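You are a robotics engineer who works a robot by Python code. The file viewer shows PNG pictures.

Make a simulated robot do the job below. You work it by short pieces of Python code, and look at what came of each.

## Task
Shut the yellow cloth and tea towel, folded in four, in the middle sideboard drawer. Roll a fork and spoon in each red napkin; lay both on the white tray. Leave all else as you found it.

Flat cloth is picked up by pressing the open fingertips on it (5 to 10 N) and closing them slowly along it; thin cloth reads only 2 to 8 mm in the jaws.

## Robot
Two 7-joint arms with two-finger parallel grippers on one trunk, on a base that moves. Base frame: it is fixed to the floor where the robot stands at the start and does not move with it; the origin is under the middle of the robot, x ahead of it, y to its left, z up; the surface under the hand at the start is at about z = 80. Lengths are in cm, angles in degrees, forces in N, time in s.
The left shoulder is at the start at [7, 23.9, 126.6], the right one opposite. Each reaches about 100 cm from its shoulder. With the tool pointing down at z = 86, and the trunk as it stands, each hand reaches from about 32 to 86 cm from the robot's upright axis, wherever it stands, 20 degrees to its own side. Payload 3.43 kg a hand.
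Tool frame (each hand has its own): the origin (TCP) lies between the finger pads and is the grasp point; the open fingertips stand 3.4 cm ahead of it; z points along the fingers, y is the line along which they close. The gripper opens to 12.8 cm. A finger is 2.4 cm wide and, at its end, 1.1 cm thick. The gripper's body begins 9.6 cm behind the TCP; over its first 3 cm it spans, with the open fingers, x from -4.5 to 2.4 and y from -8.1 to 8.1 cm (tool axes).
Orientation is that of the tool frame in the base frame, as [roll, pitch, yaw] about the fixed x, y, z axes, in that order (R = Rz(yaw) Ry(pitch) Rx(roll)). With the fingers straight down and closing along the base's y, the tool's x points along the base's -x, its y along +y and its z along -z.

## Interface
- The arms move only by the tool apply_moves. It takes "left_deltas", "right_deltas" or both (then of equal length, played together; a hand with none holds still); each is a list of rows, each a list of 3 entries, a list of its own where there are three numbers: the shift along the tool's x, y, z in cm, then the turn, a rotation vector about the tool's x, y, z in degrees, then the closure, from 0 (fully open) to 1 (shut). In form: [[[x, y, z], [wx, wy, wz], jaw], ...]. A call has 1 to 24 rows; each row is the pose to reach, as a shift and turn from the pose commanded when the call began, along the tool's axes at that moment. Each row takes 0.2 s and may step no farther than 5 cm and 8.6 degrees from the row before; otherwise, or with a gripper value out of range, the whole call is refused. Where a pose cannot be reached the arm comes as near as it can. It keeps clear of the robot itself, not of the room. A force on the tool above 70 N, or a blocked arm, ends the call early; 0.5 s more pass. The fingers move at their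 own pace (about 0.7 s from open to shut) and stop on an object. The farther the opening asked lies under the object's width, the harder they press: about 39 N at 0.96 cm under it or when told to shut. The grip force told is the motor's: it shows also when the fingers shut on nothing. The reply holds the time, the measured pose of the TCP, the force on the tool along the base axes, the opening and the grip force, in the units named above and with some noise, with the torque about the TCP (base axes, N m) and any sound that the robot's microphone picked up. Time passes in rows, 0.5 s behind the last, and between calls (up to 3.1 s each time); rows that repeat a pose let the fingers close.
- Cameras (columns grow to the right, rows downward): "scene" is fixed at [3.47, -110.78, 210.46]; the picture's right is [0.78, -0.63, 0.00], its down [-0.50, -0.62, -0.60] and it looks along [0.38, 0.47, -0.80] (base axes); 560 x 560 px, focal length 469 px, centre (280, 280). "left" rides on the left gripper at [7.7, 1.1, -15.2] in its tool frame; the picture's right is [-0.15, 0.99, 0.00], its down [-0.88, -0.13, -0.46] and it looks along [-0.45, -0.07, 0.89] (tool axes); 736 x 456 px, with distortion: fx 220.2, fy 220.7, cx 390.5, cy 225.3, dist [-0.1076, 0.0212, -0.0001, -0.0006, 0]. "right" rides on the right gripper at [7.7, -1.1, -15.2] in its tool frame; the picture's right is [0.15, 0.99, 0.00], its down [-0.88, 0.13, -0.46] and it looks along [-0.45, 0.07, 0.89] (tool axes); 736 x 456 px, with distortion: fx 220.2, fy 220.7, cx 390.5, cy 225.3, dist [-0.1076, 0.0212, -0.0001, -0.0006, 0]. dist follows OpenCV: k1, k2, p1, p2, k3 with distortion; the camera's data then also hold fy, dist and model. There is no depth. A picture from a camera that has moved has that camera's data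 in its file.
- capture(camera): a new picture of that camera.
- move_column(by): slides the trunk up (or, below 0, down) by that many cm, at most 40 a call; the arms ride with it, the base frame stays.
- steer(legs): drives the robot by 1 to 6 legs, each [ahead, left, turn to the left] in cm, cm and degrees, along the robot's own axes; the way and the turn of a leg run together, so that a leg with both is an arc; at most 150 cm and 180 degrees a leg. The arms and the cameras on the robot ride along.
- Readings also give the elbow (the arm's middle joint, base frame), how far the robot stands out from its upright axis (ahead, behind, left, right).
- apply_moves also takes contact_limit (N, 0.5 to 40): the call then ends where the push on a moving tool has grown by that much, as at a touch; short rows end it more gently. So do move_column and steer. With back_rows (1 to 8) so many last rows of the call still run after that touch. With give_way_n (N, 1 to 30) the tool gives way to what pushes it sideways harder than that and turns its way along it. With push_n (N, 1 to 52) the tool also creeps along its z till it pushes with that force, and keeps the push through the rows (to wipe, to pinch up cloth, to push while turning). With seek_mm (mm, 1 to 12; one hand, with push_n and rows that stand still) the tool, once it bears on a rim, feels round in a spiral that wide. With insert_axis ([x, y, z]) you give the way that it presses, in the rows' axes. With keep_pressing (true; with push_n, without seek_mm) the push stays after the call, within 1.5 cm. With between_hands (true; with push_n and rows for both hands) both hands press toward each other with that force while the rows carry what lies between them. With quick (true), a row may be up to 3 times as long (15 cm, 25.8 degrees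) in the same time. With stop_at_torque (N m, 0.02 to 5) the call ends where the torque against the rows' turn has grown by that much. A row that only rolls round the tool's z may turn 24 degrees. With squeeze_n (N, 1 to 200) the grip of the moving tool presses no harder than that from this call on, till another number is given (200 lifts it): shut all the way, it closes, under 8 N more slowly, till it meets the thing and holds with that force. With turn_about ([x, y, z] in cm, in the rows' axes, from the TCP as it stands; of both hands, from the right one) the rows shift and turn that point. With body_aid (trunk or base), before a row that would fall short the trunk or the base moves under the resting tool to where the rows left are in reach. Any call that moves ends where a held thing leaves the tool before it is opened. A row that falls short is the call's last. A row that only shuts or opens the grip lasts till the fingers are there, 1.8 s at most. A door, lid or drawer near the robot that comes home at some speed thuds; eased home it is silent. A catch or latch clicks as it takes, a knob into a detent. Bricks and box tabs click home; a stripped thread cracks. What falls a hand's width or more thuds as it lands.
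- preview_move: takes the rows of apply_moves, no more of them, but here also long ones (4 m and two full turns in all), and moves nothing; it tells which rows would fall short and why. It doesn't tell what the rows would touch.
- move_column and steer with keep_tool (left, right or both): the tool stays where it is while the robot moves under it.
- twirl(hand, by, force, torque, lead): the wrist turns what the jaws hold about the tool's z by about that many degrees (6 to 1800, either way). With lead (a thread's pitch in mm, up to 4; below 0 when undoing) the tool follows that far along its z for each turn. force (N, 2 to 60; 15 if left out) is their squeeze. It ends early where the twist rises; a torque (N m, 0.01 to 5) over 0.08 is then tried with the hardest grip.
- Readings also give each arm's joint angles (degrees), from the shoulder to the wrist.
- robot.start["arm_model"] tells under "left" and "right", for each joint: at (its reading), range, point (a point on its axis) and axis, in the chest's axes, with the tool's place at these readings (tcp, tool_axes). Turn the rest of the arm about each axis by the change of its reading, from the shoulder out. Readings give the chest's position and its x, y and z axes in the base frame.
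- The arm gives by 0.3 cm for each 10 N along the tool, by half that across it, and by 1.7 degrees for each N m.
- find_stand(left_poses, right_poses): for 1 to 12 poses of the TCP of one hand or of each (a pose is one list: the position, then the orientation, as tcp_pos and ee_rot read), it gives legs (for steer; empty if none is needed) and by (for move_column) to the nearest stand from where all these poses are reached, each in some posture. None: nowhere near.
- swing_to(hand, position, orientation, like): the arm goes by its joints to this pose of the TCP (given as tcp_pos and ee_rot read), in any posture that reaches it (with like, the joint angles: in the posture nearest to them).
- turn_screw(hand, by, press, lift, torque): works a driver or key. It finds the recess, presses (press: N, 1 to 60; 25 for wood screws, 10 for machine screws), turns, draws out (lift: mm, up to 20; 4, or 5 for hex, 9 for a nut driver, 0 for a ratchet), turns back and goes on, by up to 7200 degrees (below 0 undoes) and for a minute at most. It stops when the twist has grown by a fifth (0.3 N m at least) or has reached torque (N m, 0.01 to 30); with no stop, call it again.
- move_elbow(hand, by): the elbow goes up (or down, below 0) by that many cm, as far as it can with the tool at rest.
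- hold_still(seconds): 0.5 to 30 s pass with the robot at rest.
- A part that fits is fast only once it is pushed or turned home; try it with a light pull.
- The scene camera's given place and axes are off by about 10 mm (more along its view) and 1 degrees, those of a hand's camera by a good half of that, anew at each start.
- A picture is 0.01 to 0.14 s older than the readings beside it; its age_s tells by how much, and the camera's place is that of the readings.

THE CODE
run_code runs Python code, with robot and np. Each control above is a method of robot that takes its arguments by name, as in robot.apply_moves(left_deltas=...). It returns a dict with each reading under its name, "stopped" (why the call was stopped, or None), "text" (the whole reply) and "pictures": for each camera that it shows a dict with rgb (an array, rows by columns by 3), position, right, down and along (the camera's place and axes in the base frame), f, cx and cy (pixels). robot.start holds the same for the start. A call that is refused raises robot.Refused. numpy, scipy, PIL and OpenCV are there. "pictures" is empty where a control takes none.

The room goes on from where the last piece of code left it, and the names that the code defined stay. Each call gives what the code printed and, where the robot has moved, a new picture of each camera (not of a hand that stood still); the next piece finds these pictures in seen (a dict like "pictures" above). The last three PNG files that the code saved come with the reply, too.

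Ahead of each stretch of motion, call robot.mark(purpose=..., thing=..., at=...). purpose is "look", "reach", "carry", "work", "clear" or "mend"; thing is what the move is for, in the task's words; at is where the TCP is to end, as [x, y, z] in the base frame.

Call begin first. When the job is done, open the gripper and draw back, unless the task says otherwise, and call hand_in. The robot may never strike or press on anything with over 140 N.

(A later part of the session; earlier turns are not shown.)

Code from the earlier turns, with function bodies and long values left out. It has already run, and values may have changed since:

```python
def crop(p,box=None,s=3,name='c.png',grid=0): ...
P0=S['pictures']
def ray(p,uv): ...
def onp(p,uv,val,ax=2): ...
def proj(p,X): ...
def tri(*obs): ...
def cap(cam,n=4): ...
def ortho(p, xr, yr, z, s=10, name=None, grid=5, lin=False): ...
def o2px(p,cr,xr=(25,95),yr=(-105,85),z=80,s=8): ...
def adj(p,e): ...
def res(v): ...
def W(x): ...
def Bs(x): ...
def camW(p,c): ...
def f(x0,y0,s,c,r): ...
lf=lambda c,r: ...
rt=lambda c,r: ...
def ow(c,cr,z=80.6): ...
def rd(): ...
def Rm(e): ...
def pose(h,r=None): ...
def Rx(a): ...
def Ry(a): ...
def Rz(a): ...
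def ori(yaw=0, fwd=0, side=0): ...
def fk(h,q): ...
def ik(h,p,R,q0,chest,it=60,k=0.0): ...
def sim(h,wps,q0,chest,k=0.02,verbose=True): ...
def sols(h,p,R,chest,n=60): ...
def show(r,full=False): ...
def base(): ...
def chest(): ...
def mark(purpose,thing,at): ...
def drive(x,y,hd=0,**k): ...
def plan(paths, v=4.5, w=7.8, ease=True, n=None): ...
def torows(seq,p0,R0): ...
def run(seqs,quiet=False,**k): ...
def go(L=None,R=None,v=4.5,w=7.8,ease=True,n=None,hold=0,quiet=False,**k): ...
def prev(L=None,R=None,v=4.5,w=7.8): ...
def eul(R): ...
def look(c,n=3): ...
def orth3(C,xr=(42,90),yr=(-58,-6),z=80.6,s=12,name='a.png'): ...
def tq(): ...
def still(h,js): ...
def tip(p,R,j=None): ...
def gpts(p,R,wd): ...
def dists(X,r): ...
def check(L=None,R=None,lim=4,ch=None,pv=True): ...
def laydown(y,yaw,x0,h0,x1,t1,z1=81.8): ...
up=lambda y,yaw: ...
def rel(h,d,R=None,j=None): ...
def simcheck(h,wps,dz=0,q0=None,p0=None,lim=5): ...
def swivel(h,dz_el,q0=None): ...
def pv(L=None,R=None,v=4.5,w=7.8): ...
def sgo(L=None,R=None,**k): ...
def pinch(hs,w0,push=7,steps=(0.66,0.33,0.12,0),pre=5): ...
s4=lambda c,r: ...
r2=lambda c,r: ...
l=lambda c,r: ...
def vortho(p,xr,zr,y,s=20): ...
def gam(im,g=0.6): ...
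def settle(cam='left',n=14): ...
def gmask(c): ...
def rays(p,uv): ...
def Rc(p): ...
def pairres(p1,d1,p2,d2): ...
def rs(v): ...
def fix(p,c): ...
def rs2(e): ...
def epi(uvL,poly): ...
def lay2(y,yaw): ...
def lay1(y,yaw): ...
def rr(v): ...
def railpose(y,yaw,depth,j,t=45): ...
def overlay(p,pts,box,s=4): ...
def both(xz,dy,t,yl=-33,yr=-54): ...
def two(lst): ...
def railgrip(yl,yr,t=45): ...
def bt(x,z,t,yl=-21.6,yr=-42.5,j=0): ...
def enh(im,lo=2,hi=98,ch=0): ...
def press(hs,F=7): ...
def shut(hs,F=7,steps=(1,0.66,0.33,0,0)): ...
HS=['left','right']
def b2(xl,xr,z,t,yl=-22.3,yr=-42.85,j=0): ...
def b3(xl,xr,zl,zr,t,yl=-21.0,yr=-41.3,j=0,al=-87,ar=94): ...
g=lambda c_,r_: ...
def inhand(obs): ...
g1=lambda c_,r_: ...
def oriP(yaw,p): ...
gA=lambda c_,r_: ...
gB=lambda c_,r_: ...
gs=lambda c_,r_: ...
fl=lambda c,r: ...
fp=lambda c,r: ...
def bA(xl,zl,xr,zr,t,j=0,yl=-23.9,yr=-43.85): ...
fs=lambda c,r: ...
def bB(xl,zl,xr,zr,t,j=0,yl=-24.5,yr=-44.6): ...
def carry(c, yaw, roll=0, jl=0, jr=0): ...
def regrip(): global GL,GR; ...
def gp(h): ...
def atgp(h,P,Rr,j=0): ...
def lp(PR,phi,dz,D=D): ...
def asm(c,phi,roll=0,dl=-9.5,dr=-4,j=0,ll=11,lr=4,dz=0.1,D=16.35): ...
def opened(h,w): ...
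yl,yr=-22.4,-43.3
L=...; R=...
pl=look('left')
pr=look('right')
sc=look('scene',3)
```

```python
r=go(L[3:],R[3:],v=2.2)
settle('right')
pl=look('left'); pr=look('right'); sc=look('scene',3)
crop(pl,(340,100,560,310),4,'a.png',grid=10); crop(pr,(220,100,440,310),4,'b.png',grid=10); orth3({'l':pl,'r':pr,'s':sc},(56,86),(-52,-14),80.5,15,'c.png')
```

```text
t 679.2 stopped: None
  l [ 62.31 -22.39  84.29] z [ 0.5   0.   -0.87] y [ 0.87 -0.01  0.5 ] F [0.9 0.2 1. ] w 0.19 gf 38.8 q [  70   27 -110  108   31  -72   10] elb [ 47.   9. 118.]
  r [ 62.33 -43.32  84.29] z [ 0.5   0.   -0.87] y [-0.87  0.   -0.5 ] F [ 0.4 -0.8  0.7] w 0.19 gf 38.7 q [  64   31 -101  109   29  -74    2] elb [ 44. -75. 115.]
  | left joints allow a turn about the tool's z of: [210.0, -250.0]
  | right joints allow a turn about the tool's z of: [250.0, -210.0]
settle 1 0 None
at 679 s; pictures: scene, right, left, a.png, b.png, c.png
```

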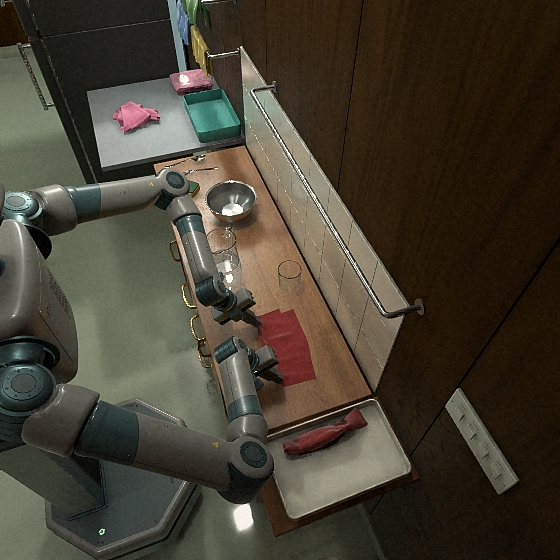

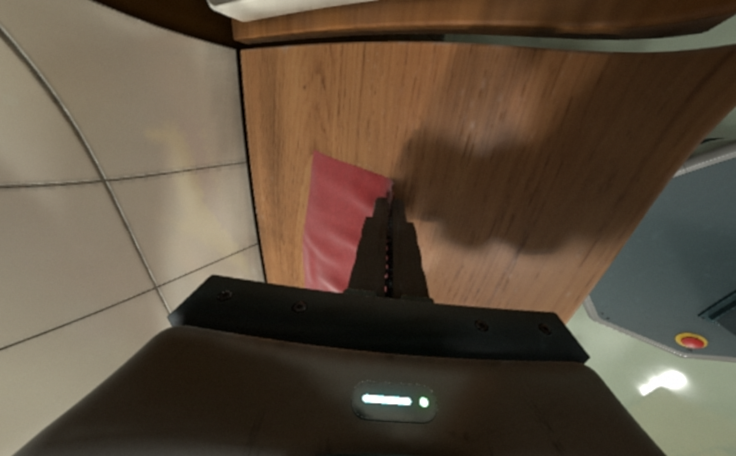

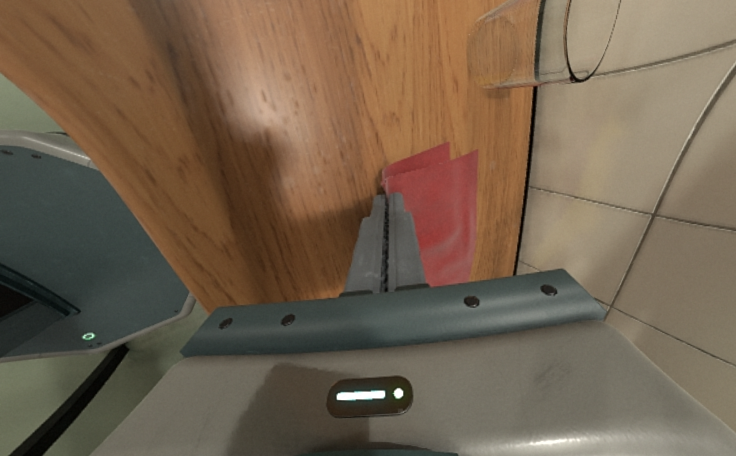

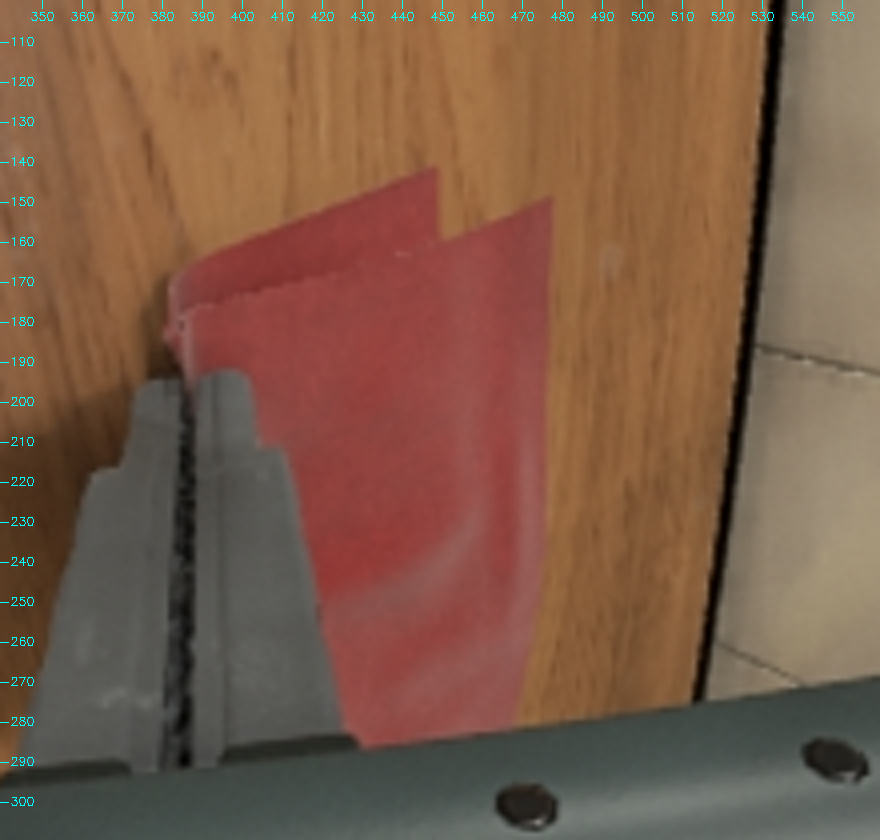

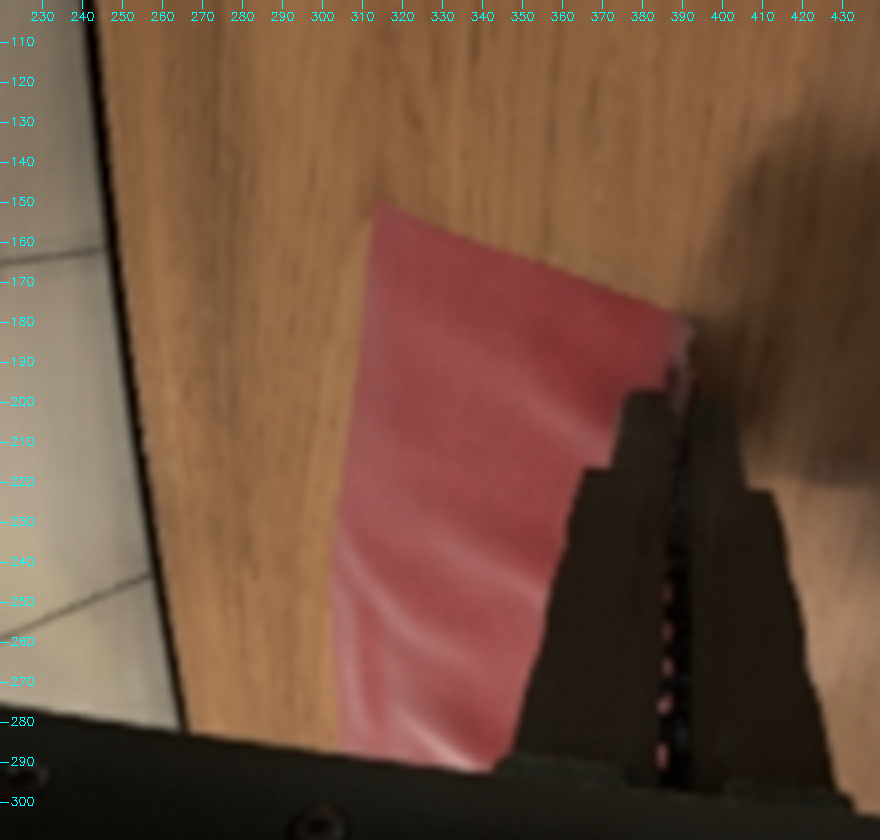

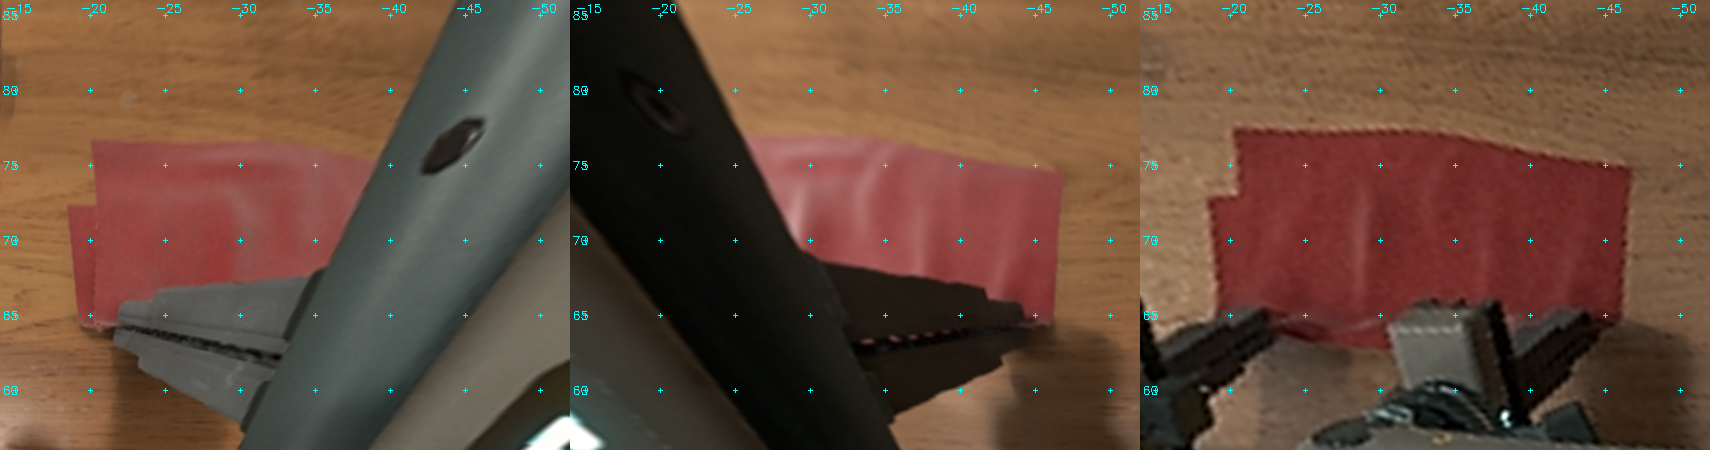

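```python
mark('reach','second red napkin',(75,-22.5,87.5))
L,R=two([bt(64,81.8,30,yl,yr,2.2)])
go(L,R,n=1,hold=2,quiet=True)
L=[tip((63,yl,84.5),ori(-90,27),2.4),tip((69,-22.3,86.5),ori(-90,12),2.8),((75,-22.5,87.5),ori(-90),2.8)]
R=[tip((63,yr,84.5),ori(90,27),2.4),tip((68,-44.3,86.5),ori(90,12),2.8),((73,-45.5,87.5),ori(90),5)]
check(L,R,pv=False)
go(L,R,v=3.5)
pl=look('left',5); pr=look('right',6); sc=look('scene',5)
crop(gam(pl['rgb'],0.8),(250,110,470,310),5,'a.png',grid=10); crop(gam(pr['rgb'],0.7),(330,130,530,310),6,'b.png',grid=10); orth3({'l':pl,'r':pr,'s':sc},(56,86),(-52,-14),80.4,15,'c.png')
```

```text
left ikerr 0.0 q [  77.   14. -101.   59.   85.  -71.  -42.] elb [ 51.  -1. 122.] {'top': (1.5, '1/11')}
right ikerr 0.0 q [ 73.  21. -94.  68.  79. -75. -41.] elb [ 49. -68. 120.] {'top': (1.5, '1/11')}
t 682.3 stopped: None
  l [ 75.03 -22.59  87.57] z [-0. -0. -1.] y [ 1.   -0.01 -0.  ] F [-0.2 -0.5  0.9] w 2.78 gf 0.1 q [  76   14 -100   61   85  -72  -42] elb [ 51.  -1. 122.]
  r [ 72.94 -45.43  87.46] z [-0.01  0.01 -1.  ] y [-1.   -0.    0.01] F [ 0.1 -0.2  0.2] w 4.99 gf 0.1 q [ 72  21 -92  69  78 -76 -41] elb [ 49. -68. 120.]
  | left joints allow a turn about the tool's z of: [130.0, -210.0]
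  | right joints allow a turn about the tool's z of: [220.0, -130.0]
at 682 s; pictures: scene, right, left, a.png, b.png, c.png
```

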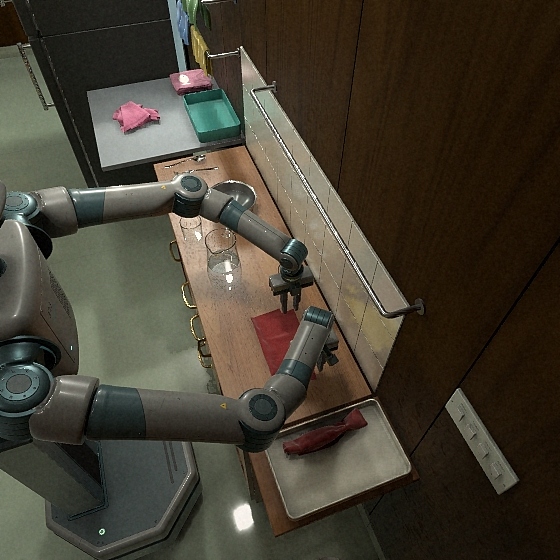

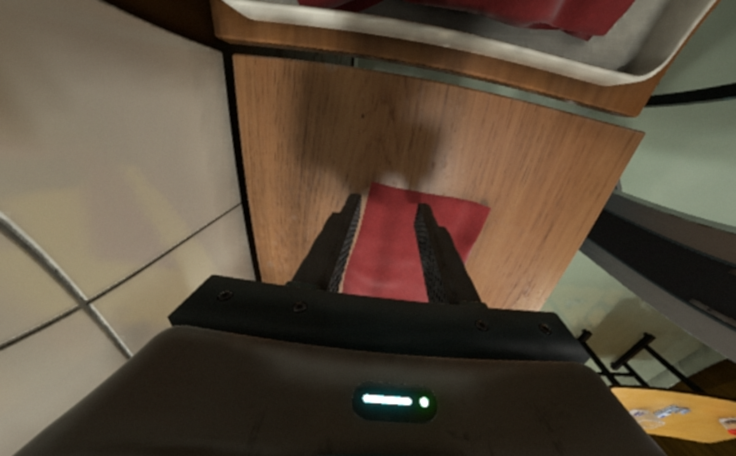

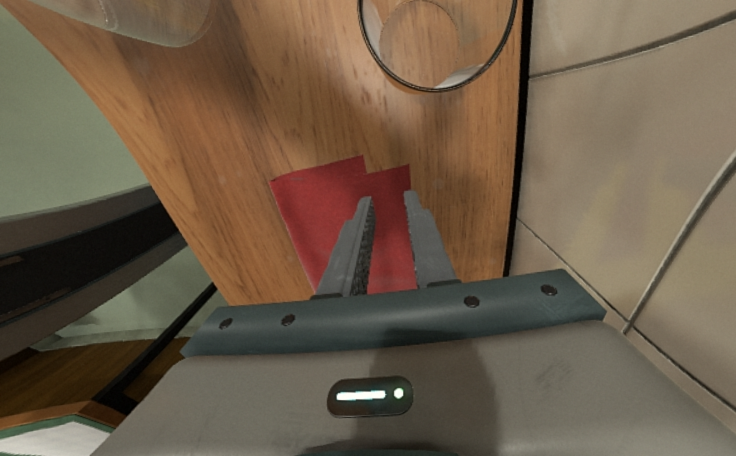

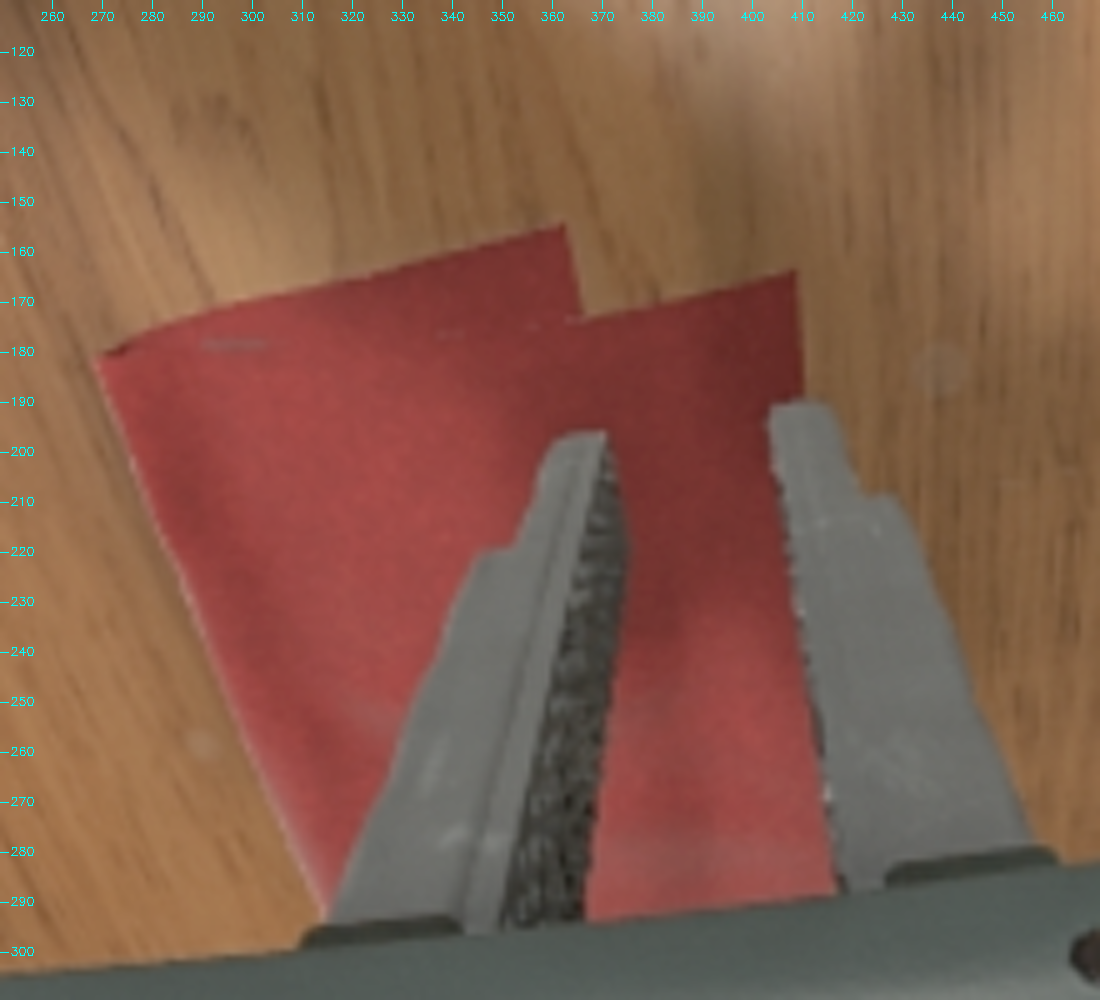

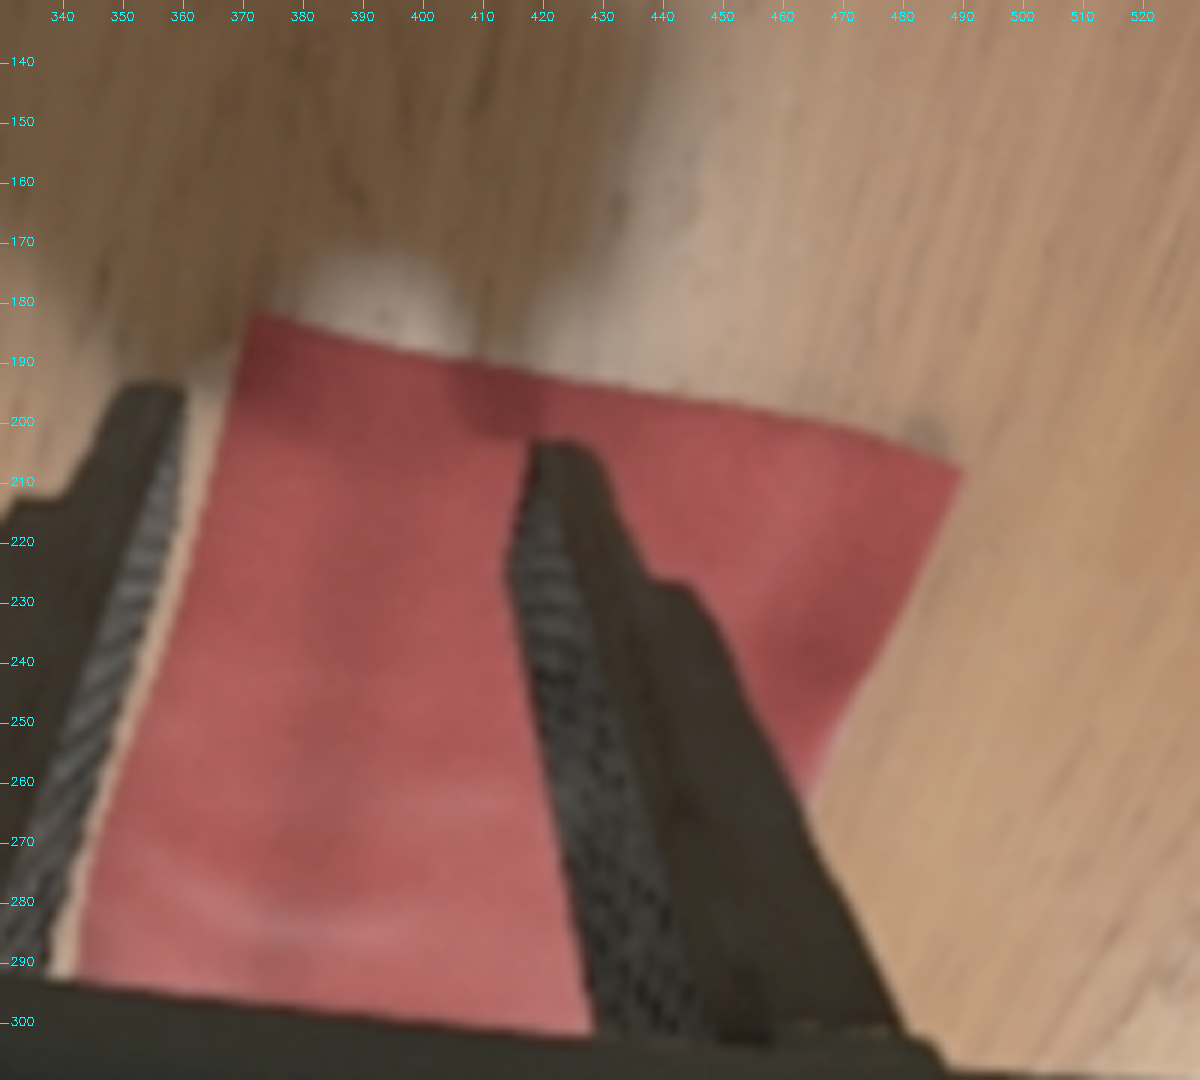

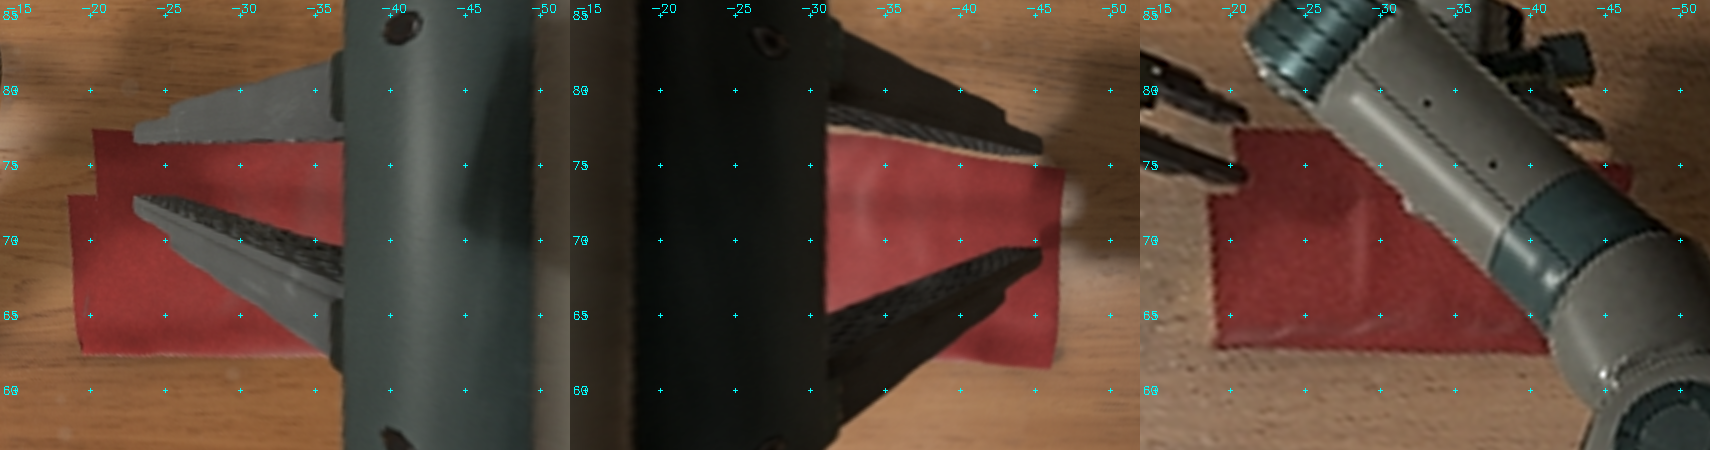

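```python
go([((75.55,-22.6,85.3),ori(-90),2.6),((75.55,-22.6,83.75),ori(-90),2.6)],[((73.2,-46.4,85.3),ori(90),2.6),((73.2,-46.45,83.9),ori(90),2.6)],v=1.6,hold=1,quiet=True)
press(HS); shut(HS)
pl=look('left'); pr=look('right')
crop(gam(pl['rgb'],0.8),(250,110,470,310),4,'a.png',grid=10); crop(gam(pr['rgb'],0.7),(330,130,550,310),4,'b.png',grid=10)
```

```text
press [np.float64(83.47), np.float64(83.73)] [6.9 7.2]
t 691.4 stopped: None
  l [ 75.58 -22.6   83.46] z [ 0. -0. -1.] y [1. 0. 0.] F [ 0.1 -0.5  6.4] w 0.16 gf 38.8 q [  73   11 -101   53   85  -69  -45] elb [ 51.  -3. 120.]
  r [ 73.26 -46.5   83.73] z [ 0.01 -0.   -1.  ] y [-1.    0.01 -0.01] F [-0.4  0.1  7.8] w 0.19 gf 21.3 q [ 70  20 -94  65  76 -72 -42] elb [ 49. -68. 118.]
  | left joints allow a turn about the tool's z of: [120.0, -220.0]
  | right joints allow a turn about the tool's z of: [220.0, -130.0]
at 691 s; pictures: scene, right, left, a.png, b.png
```

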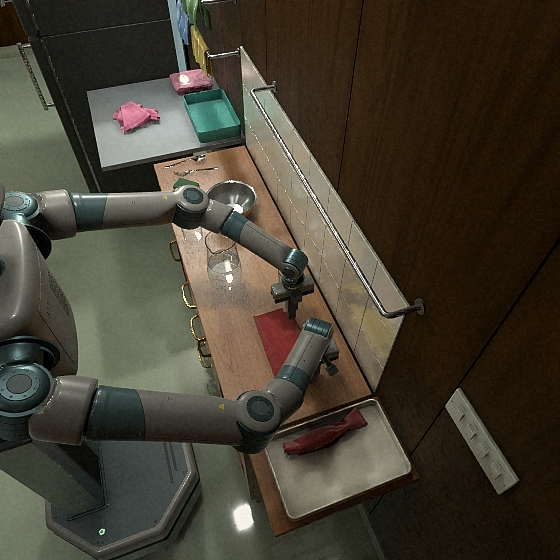

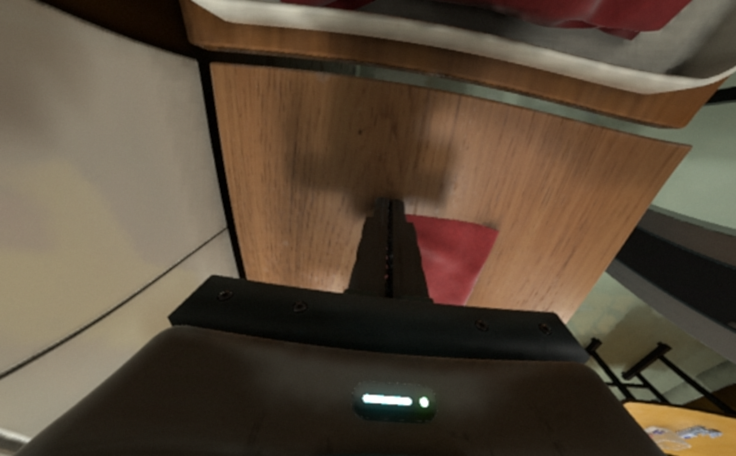

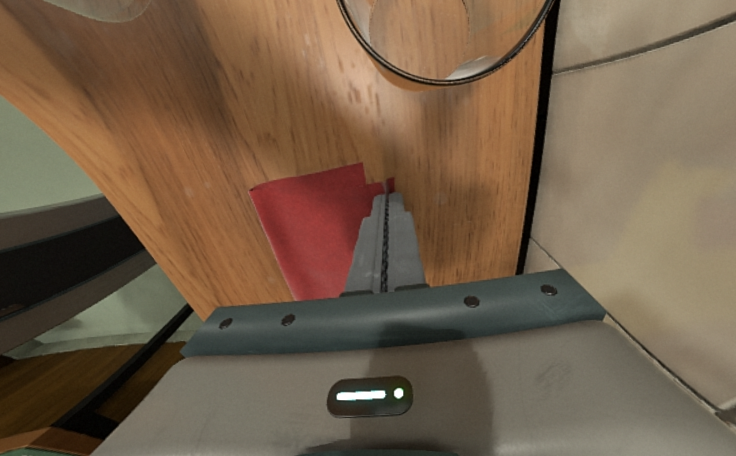

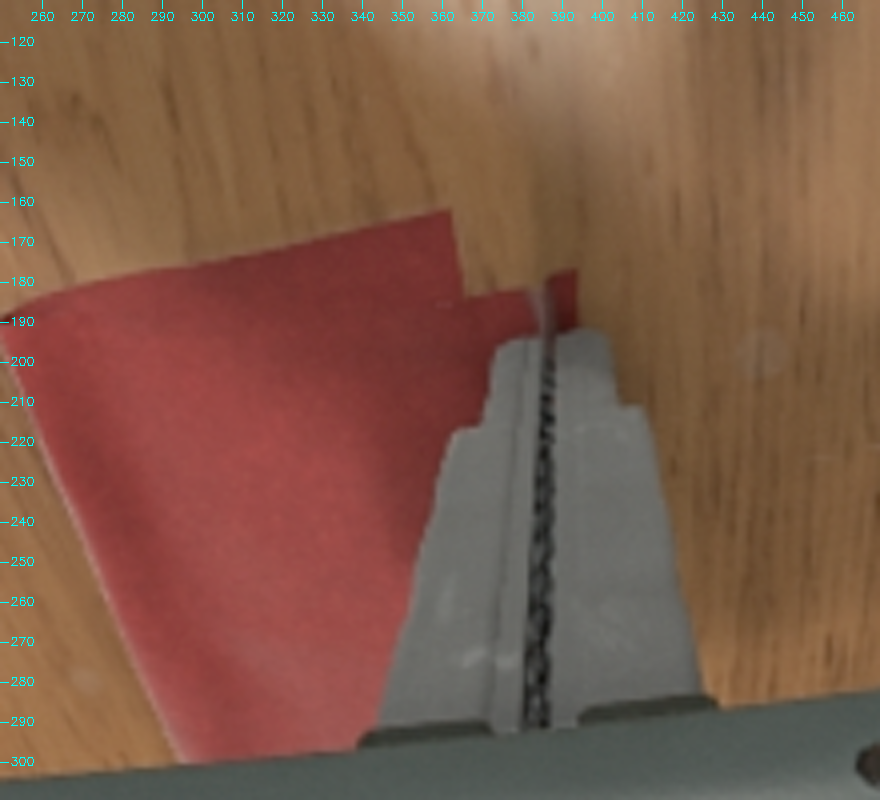

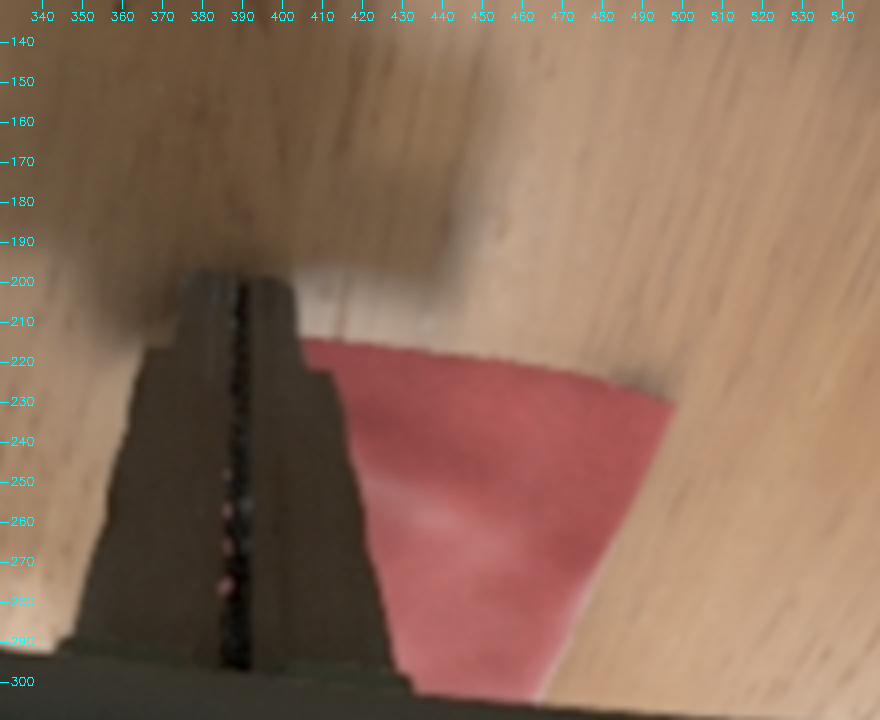

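```python
def bK(xl,zl,xr,zr,t,j=0,yl=-22.6,yr=-46.3): return tip((xl,yl,zl),ori(-90,t),j),tip((xr,yr,zr),ori(90,t),j)
L,R=two([bK(74.6,83,72.3,83,4),bK(70.5,87.5,69,86.8,14),bK(64,89.7,63,88.6,26),bK(57.5,88,57,87.3,36),bK(53.3,84.5,53.5,84.2,44),bK(51.5,81.7,52,81.7,48)])
check(L,R,lim=6)
mark('work','second red napkin',L[-1][0])
r=go(L[:2],R[:2],v=2.2)
pl=look('left'); pr=look('right'); sc=look('scene',3)
crop(gam(pl['rgb'],0.8),(290,110,510,310),4,'a.png',grid=10); crop(gam(pr['rgb'],0.7),(280,130,500,310),4,'b.png',grid=10); crop(sc,(230,285,350,405),7,'c.png')
```

```text
left ikerr 0.0 q [  62.   23. -125.  125.   -1.  -99.   32.] elb [ 45.   6. 112.] {'wall': (6.0, '1/19'), 'top': (0.9, '19/19')}
right ikerr 0.0 q [  52.   35. -113.  127.   -9.  -93.   18.] elb [ 38. -78. 109.] {'top': (0.9, '19/19')}
9 rows: every row is in reach
t 693.1 stopped: None
  l [ 69.59 -22.6   90.54] z [ 0.24 -0.   -0.97] y [0.97 0.   0.24] F [0.4 0.1 0.6] w 0.16 gf 39.0 q [  81   24 -106   91   66  -67  -14] elb [ 50.   6. 125.]
  r [ 68.18 -46.34  89.71] z [ 0.24 -0.   -0.97] y [-0.97 -0.   -0.24] F [ 0.4 -0.4 -0.2] w 0.19 gf 21.0 q [ 73  31 -95  96  60 -73 -20] elb [ 46. -75. 121.]
  | left joints allow a turn about the tool's z of: [160.0, -250.0]
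  | right joints allow a turn about the tool's z of: [260.0, -160.0]
at 693 s; pictures: scene, right, left, a.png, b.png, c.png
```

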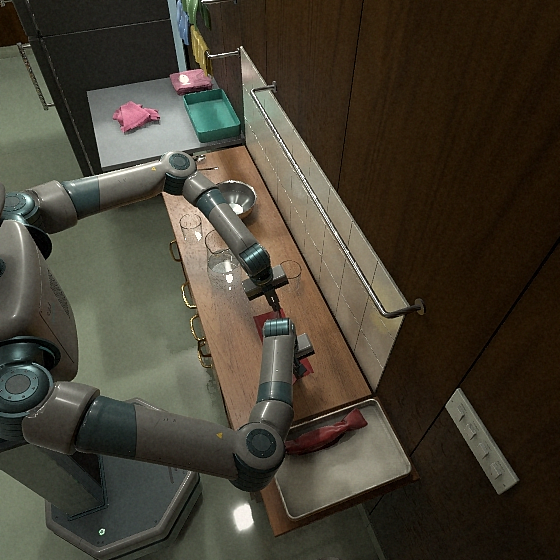

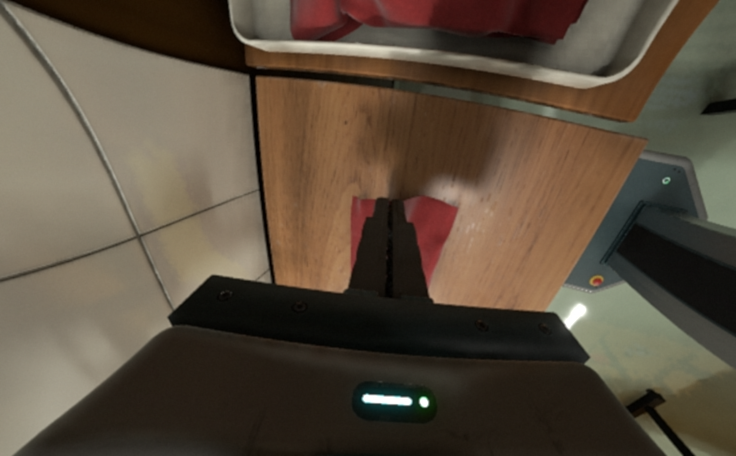

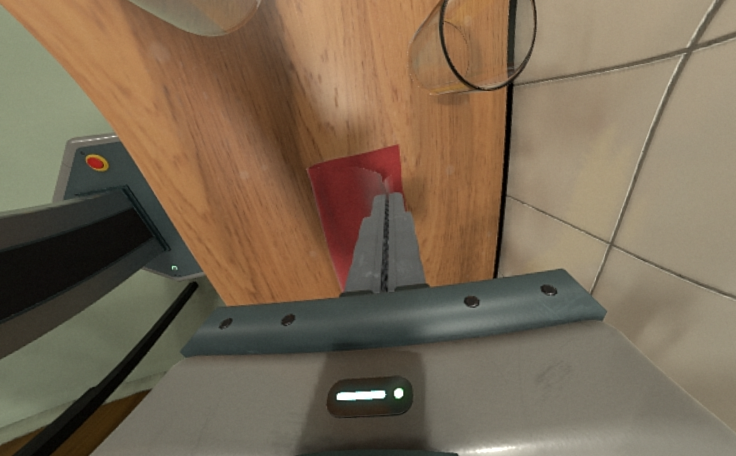

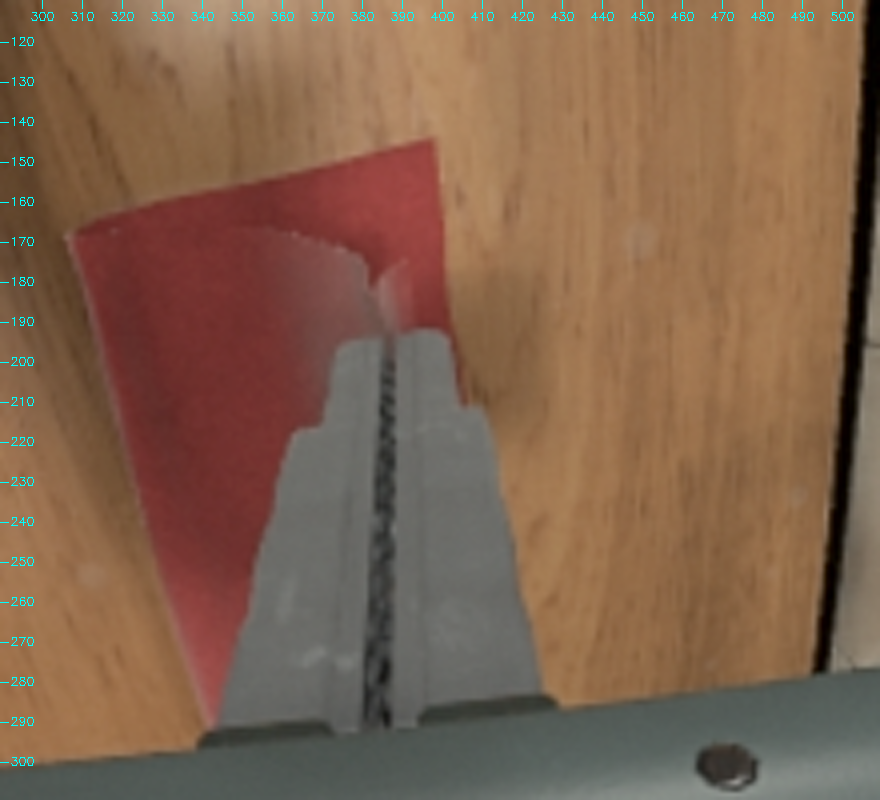

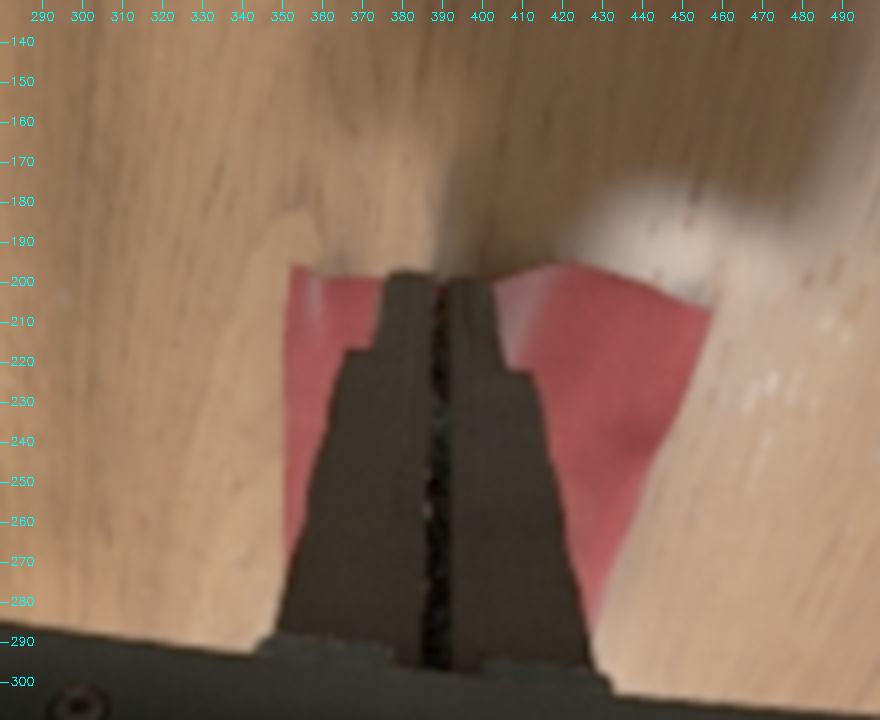

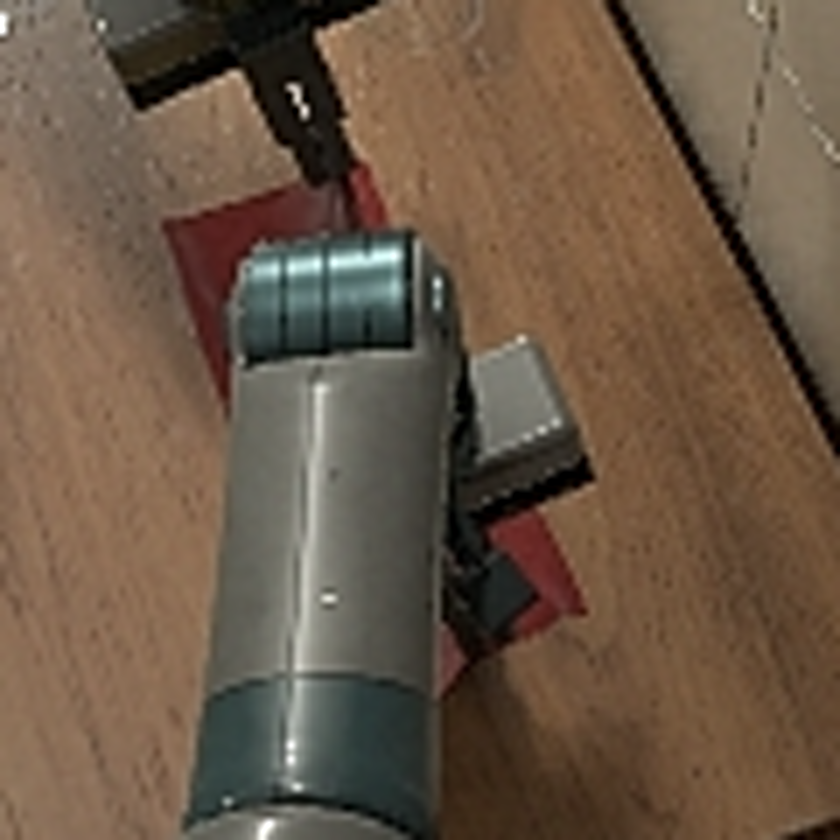

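```python
r=go(L[2:],R[2:],v=2.4)
settle('left')
pl=look('left'); pr=look('right'); sc=look('scene',4)
crop(pl,(340,100,560,310),4,'a.png',grid=10); crop(pr,(220,100,440,310),4,'b.png',grid=10); orth3({'l':pl,'r':pr,'s':sc},(44,82),(-52,-14),80.4,15,'c.png')
```

```text
t 696.8 stopped: None
  l [ 49.05 -22.46  83.83] z [ 0.74 -0.   -0.67] y [ 0.67 -0.    0.74] F [2.  1.  1.3] w 0.16 gf 38.7 q [  61   23 -125  125   -2  -99   31] elb [ 45.   6. 112.]
  r [ 49.43 -46.33  83.92] z [ 0.74 -0.   -0.67] y [-0.67  0.   -0.74] F [-0.1 -0.9  1.6] w 0.19 gf 20.7 q [  52   35 -113  128  -10  -93   18] elb [ 38. -78. 109.]
  | left joints allow a turn about the tool's z of: [230.0, -240.0]
  | right joints allow a turn about the tool's z of: [250.0, -220.0]
settle 4 0 None
at 701 s; pictures: scene, right, left, a.png, b.png, c.png
```

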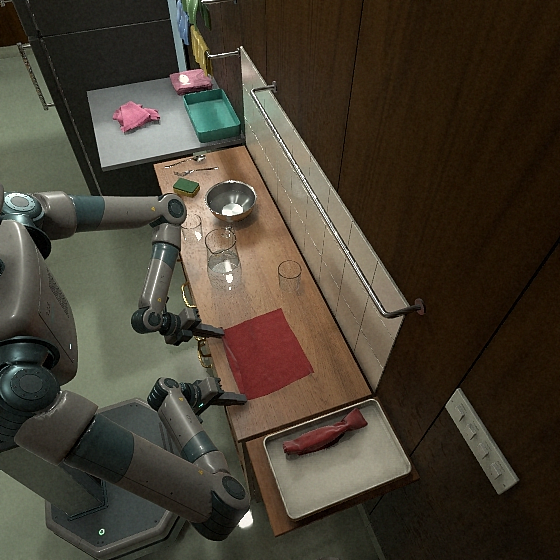

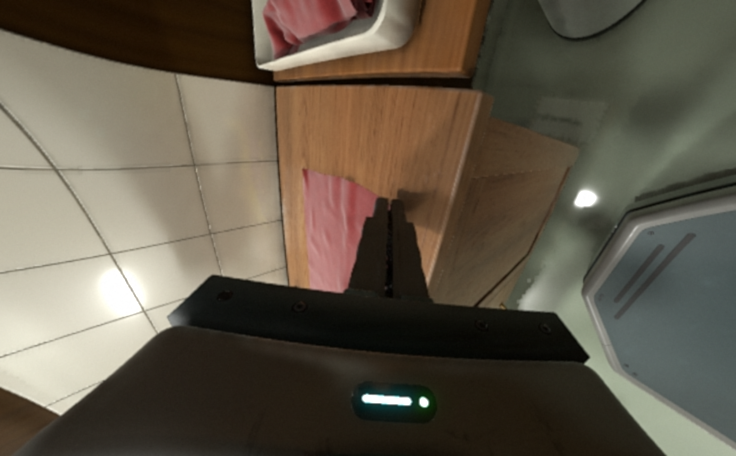

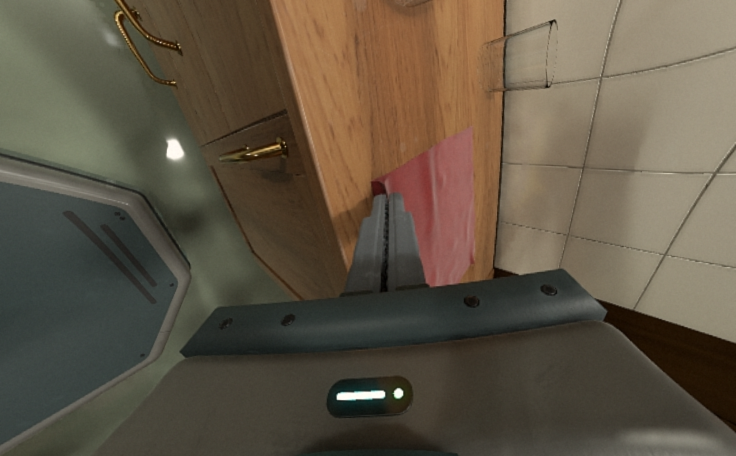

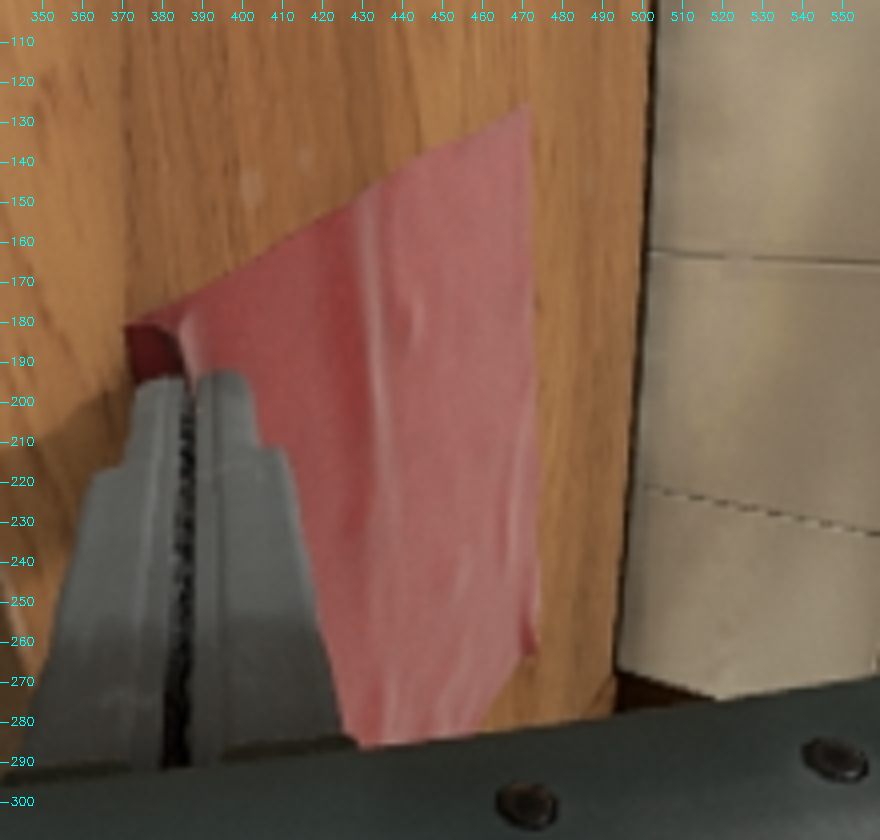

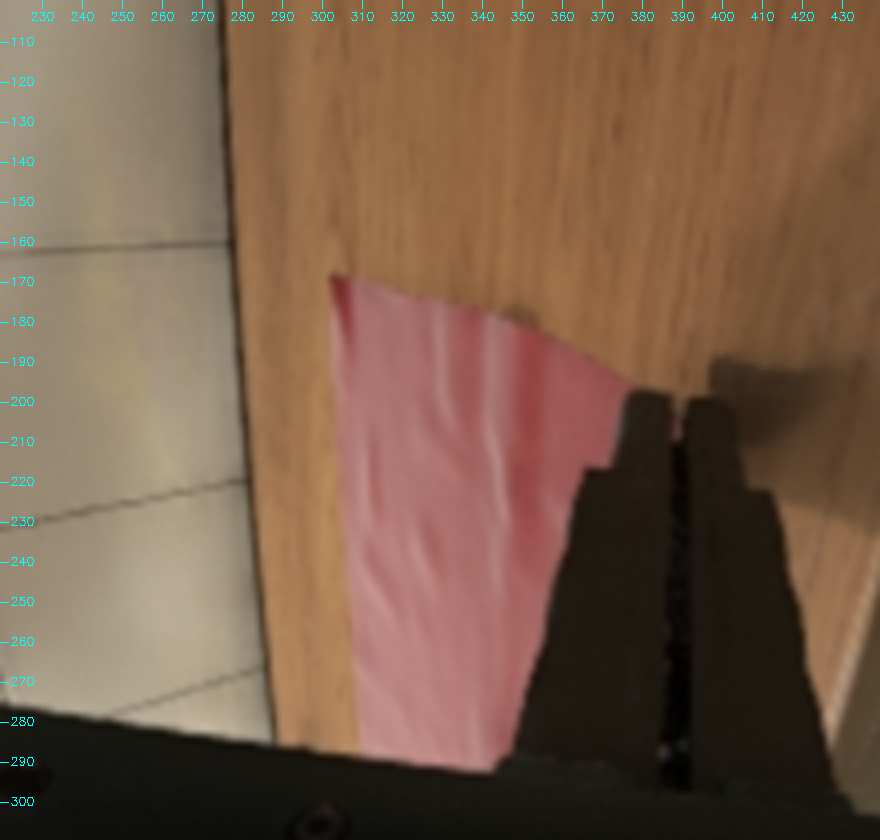

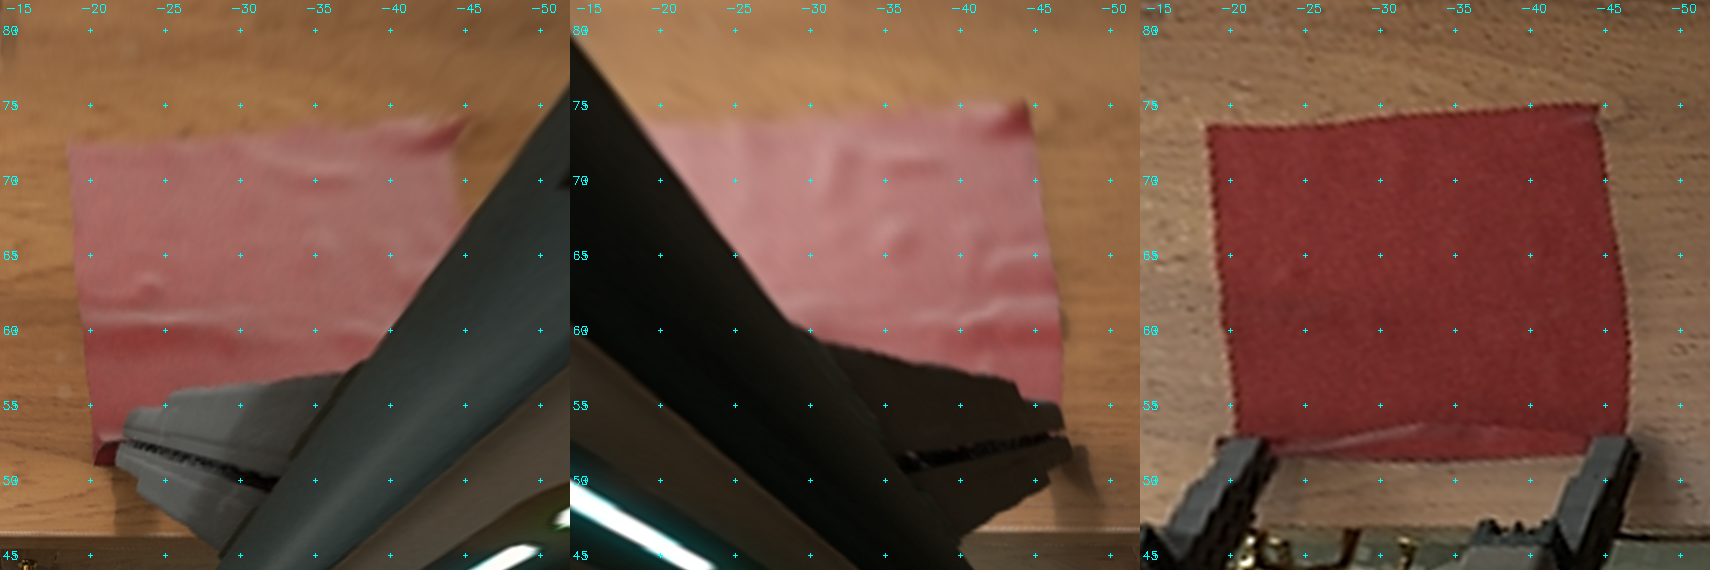

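```python
L,R=two([bK(50.4,81.6,51.4,81.6,48)])
go(L,R,n=2,quiet=True)
mark('clear','second red napkin',(50,-22,92))
L,R=two([bK(50.2,82.2,51.2,82.2,48,2.2)])
go(L,R,n=1,hold=2,quiet=True)
L=[tip((49,-22.6,85.5),ori(-90,40),2.4),tip((54,-21,98),ori(-70,22),3),tip((59,-15,107),oriP(-42,10),3.5),tip((64,-4,108),oriP(-20,10),4)]
R=[tip((50,-46.3,85.5),ori(90,40),2.4),tip((54,-43,97),ori(55,22),3),tip((58,-36,105),oriP(15,10),3.5),tip((60.8,-28,107),oriP(-20,10),4)]
check(L,R,lim=7)
print(onp(sc,(88,91),80).round(0),onp(sc,(101,168),80).round(0),onp(sc,(97,207),0).round(0),onp(sc,(150,200),0).round(0))
```

```text
left ikerr 0.0 q [ 82.  52. -76. 110.  82. -91.  37.] elb [ 39.  24. 130.] {'jug': (6.2, '28/33'), 'top': (1.4, '1/33')}
right ikerr 0.0 q [  73.    6.  -67.   99.   65. -115.  102.] elb [ 51. -58. 121.] {'top': (1.5, '1/33')}
17 rows: every row is in reach
[ 26. 144.  80.] [25. 78. 80.] [  8. 149.   0.] [ 42. 145.   0.]
at 707 s; pictures: scene, right, left
```

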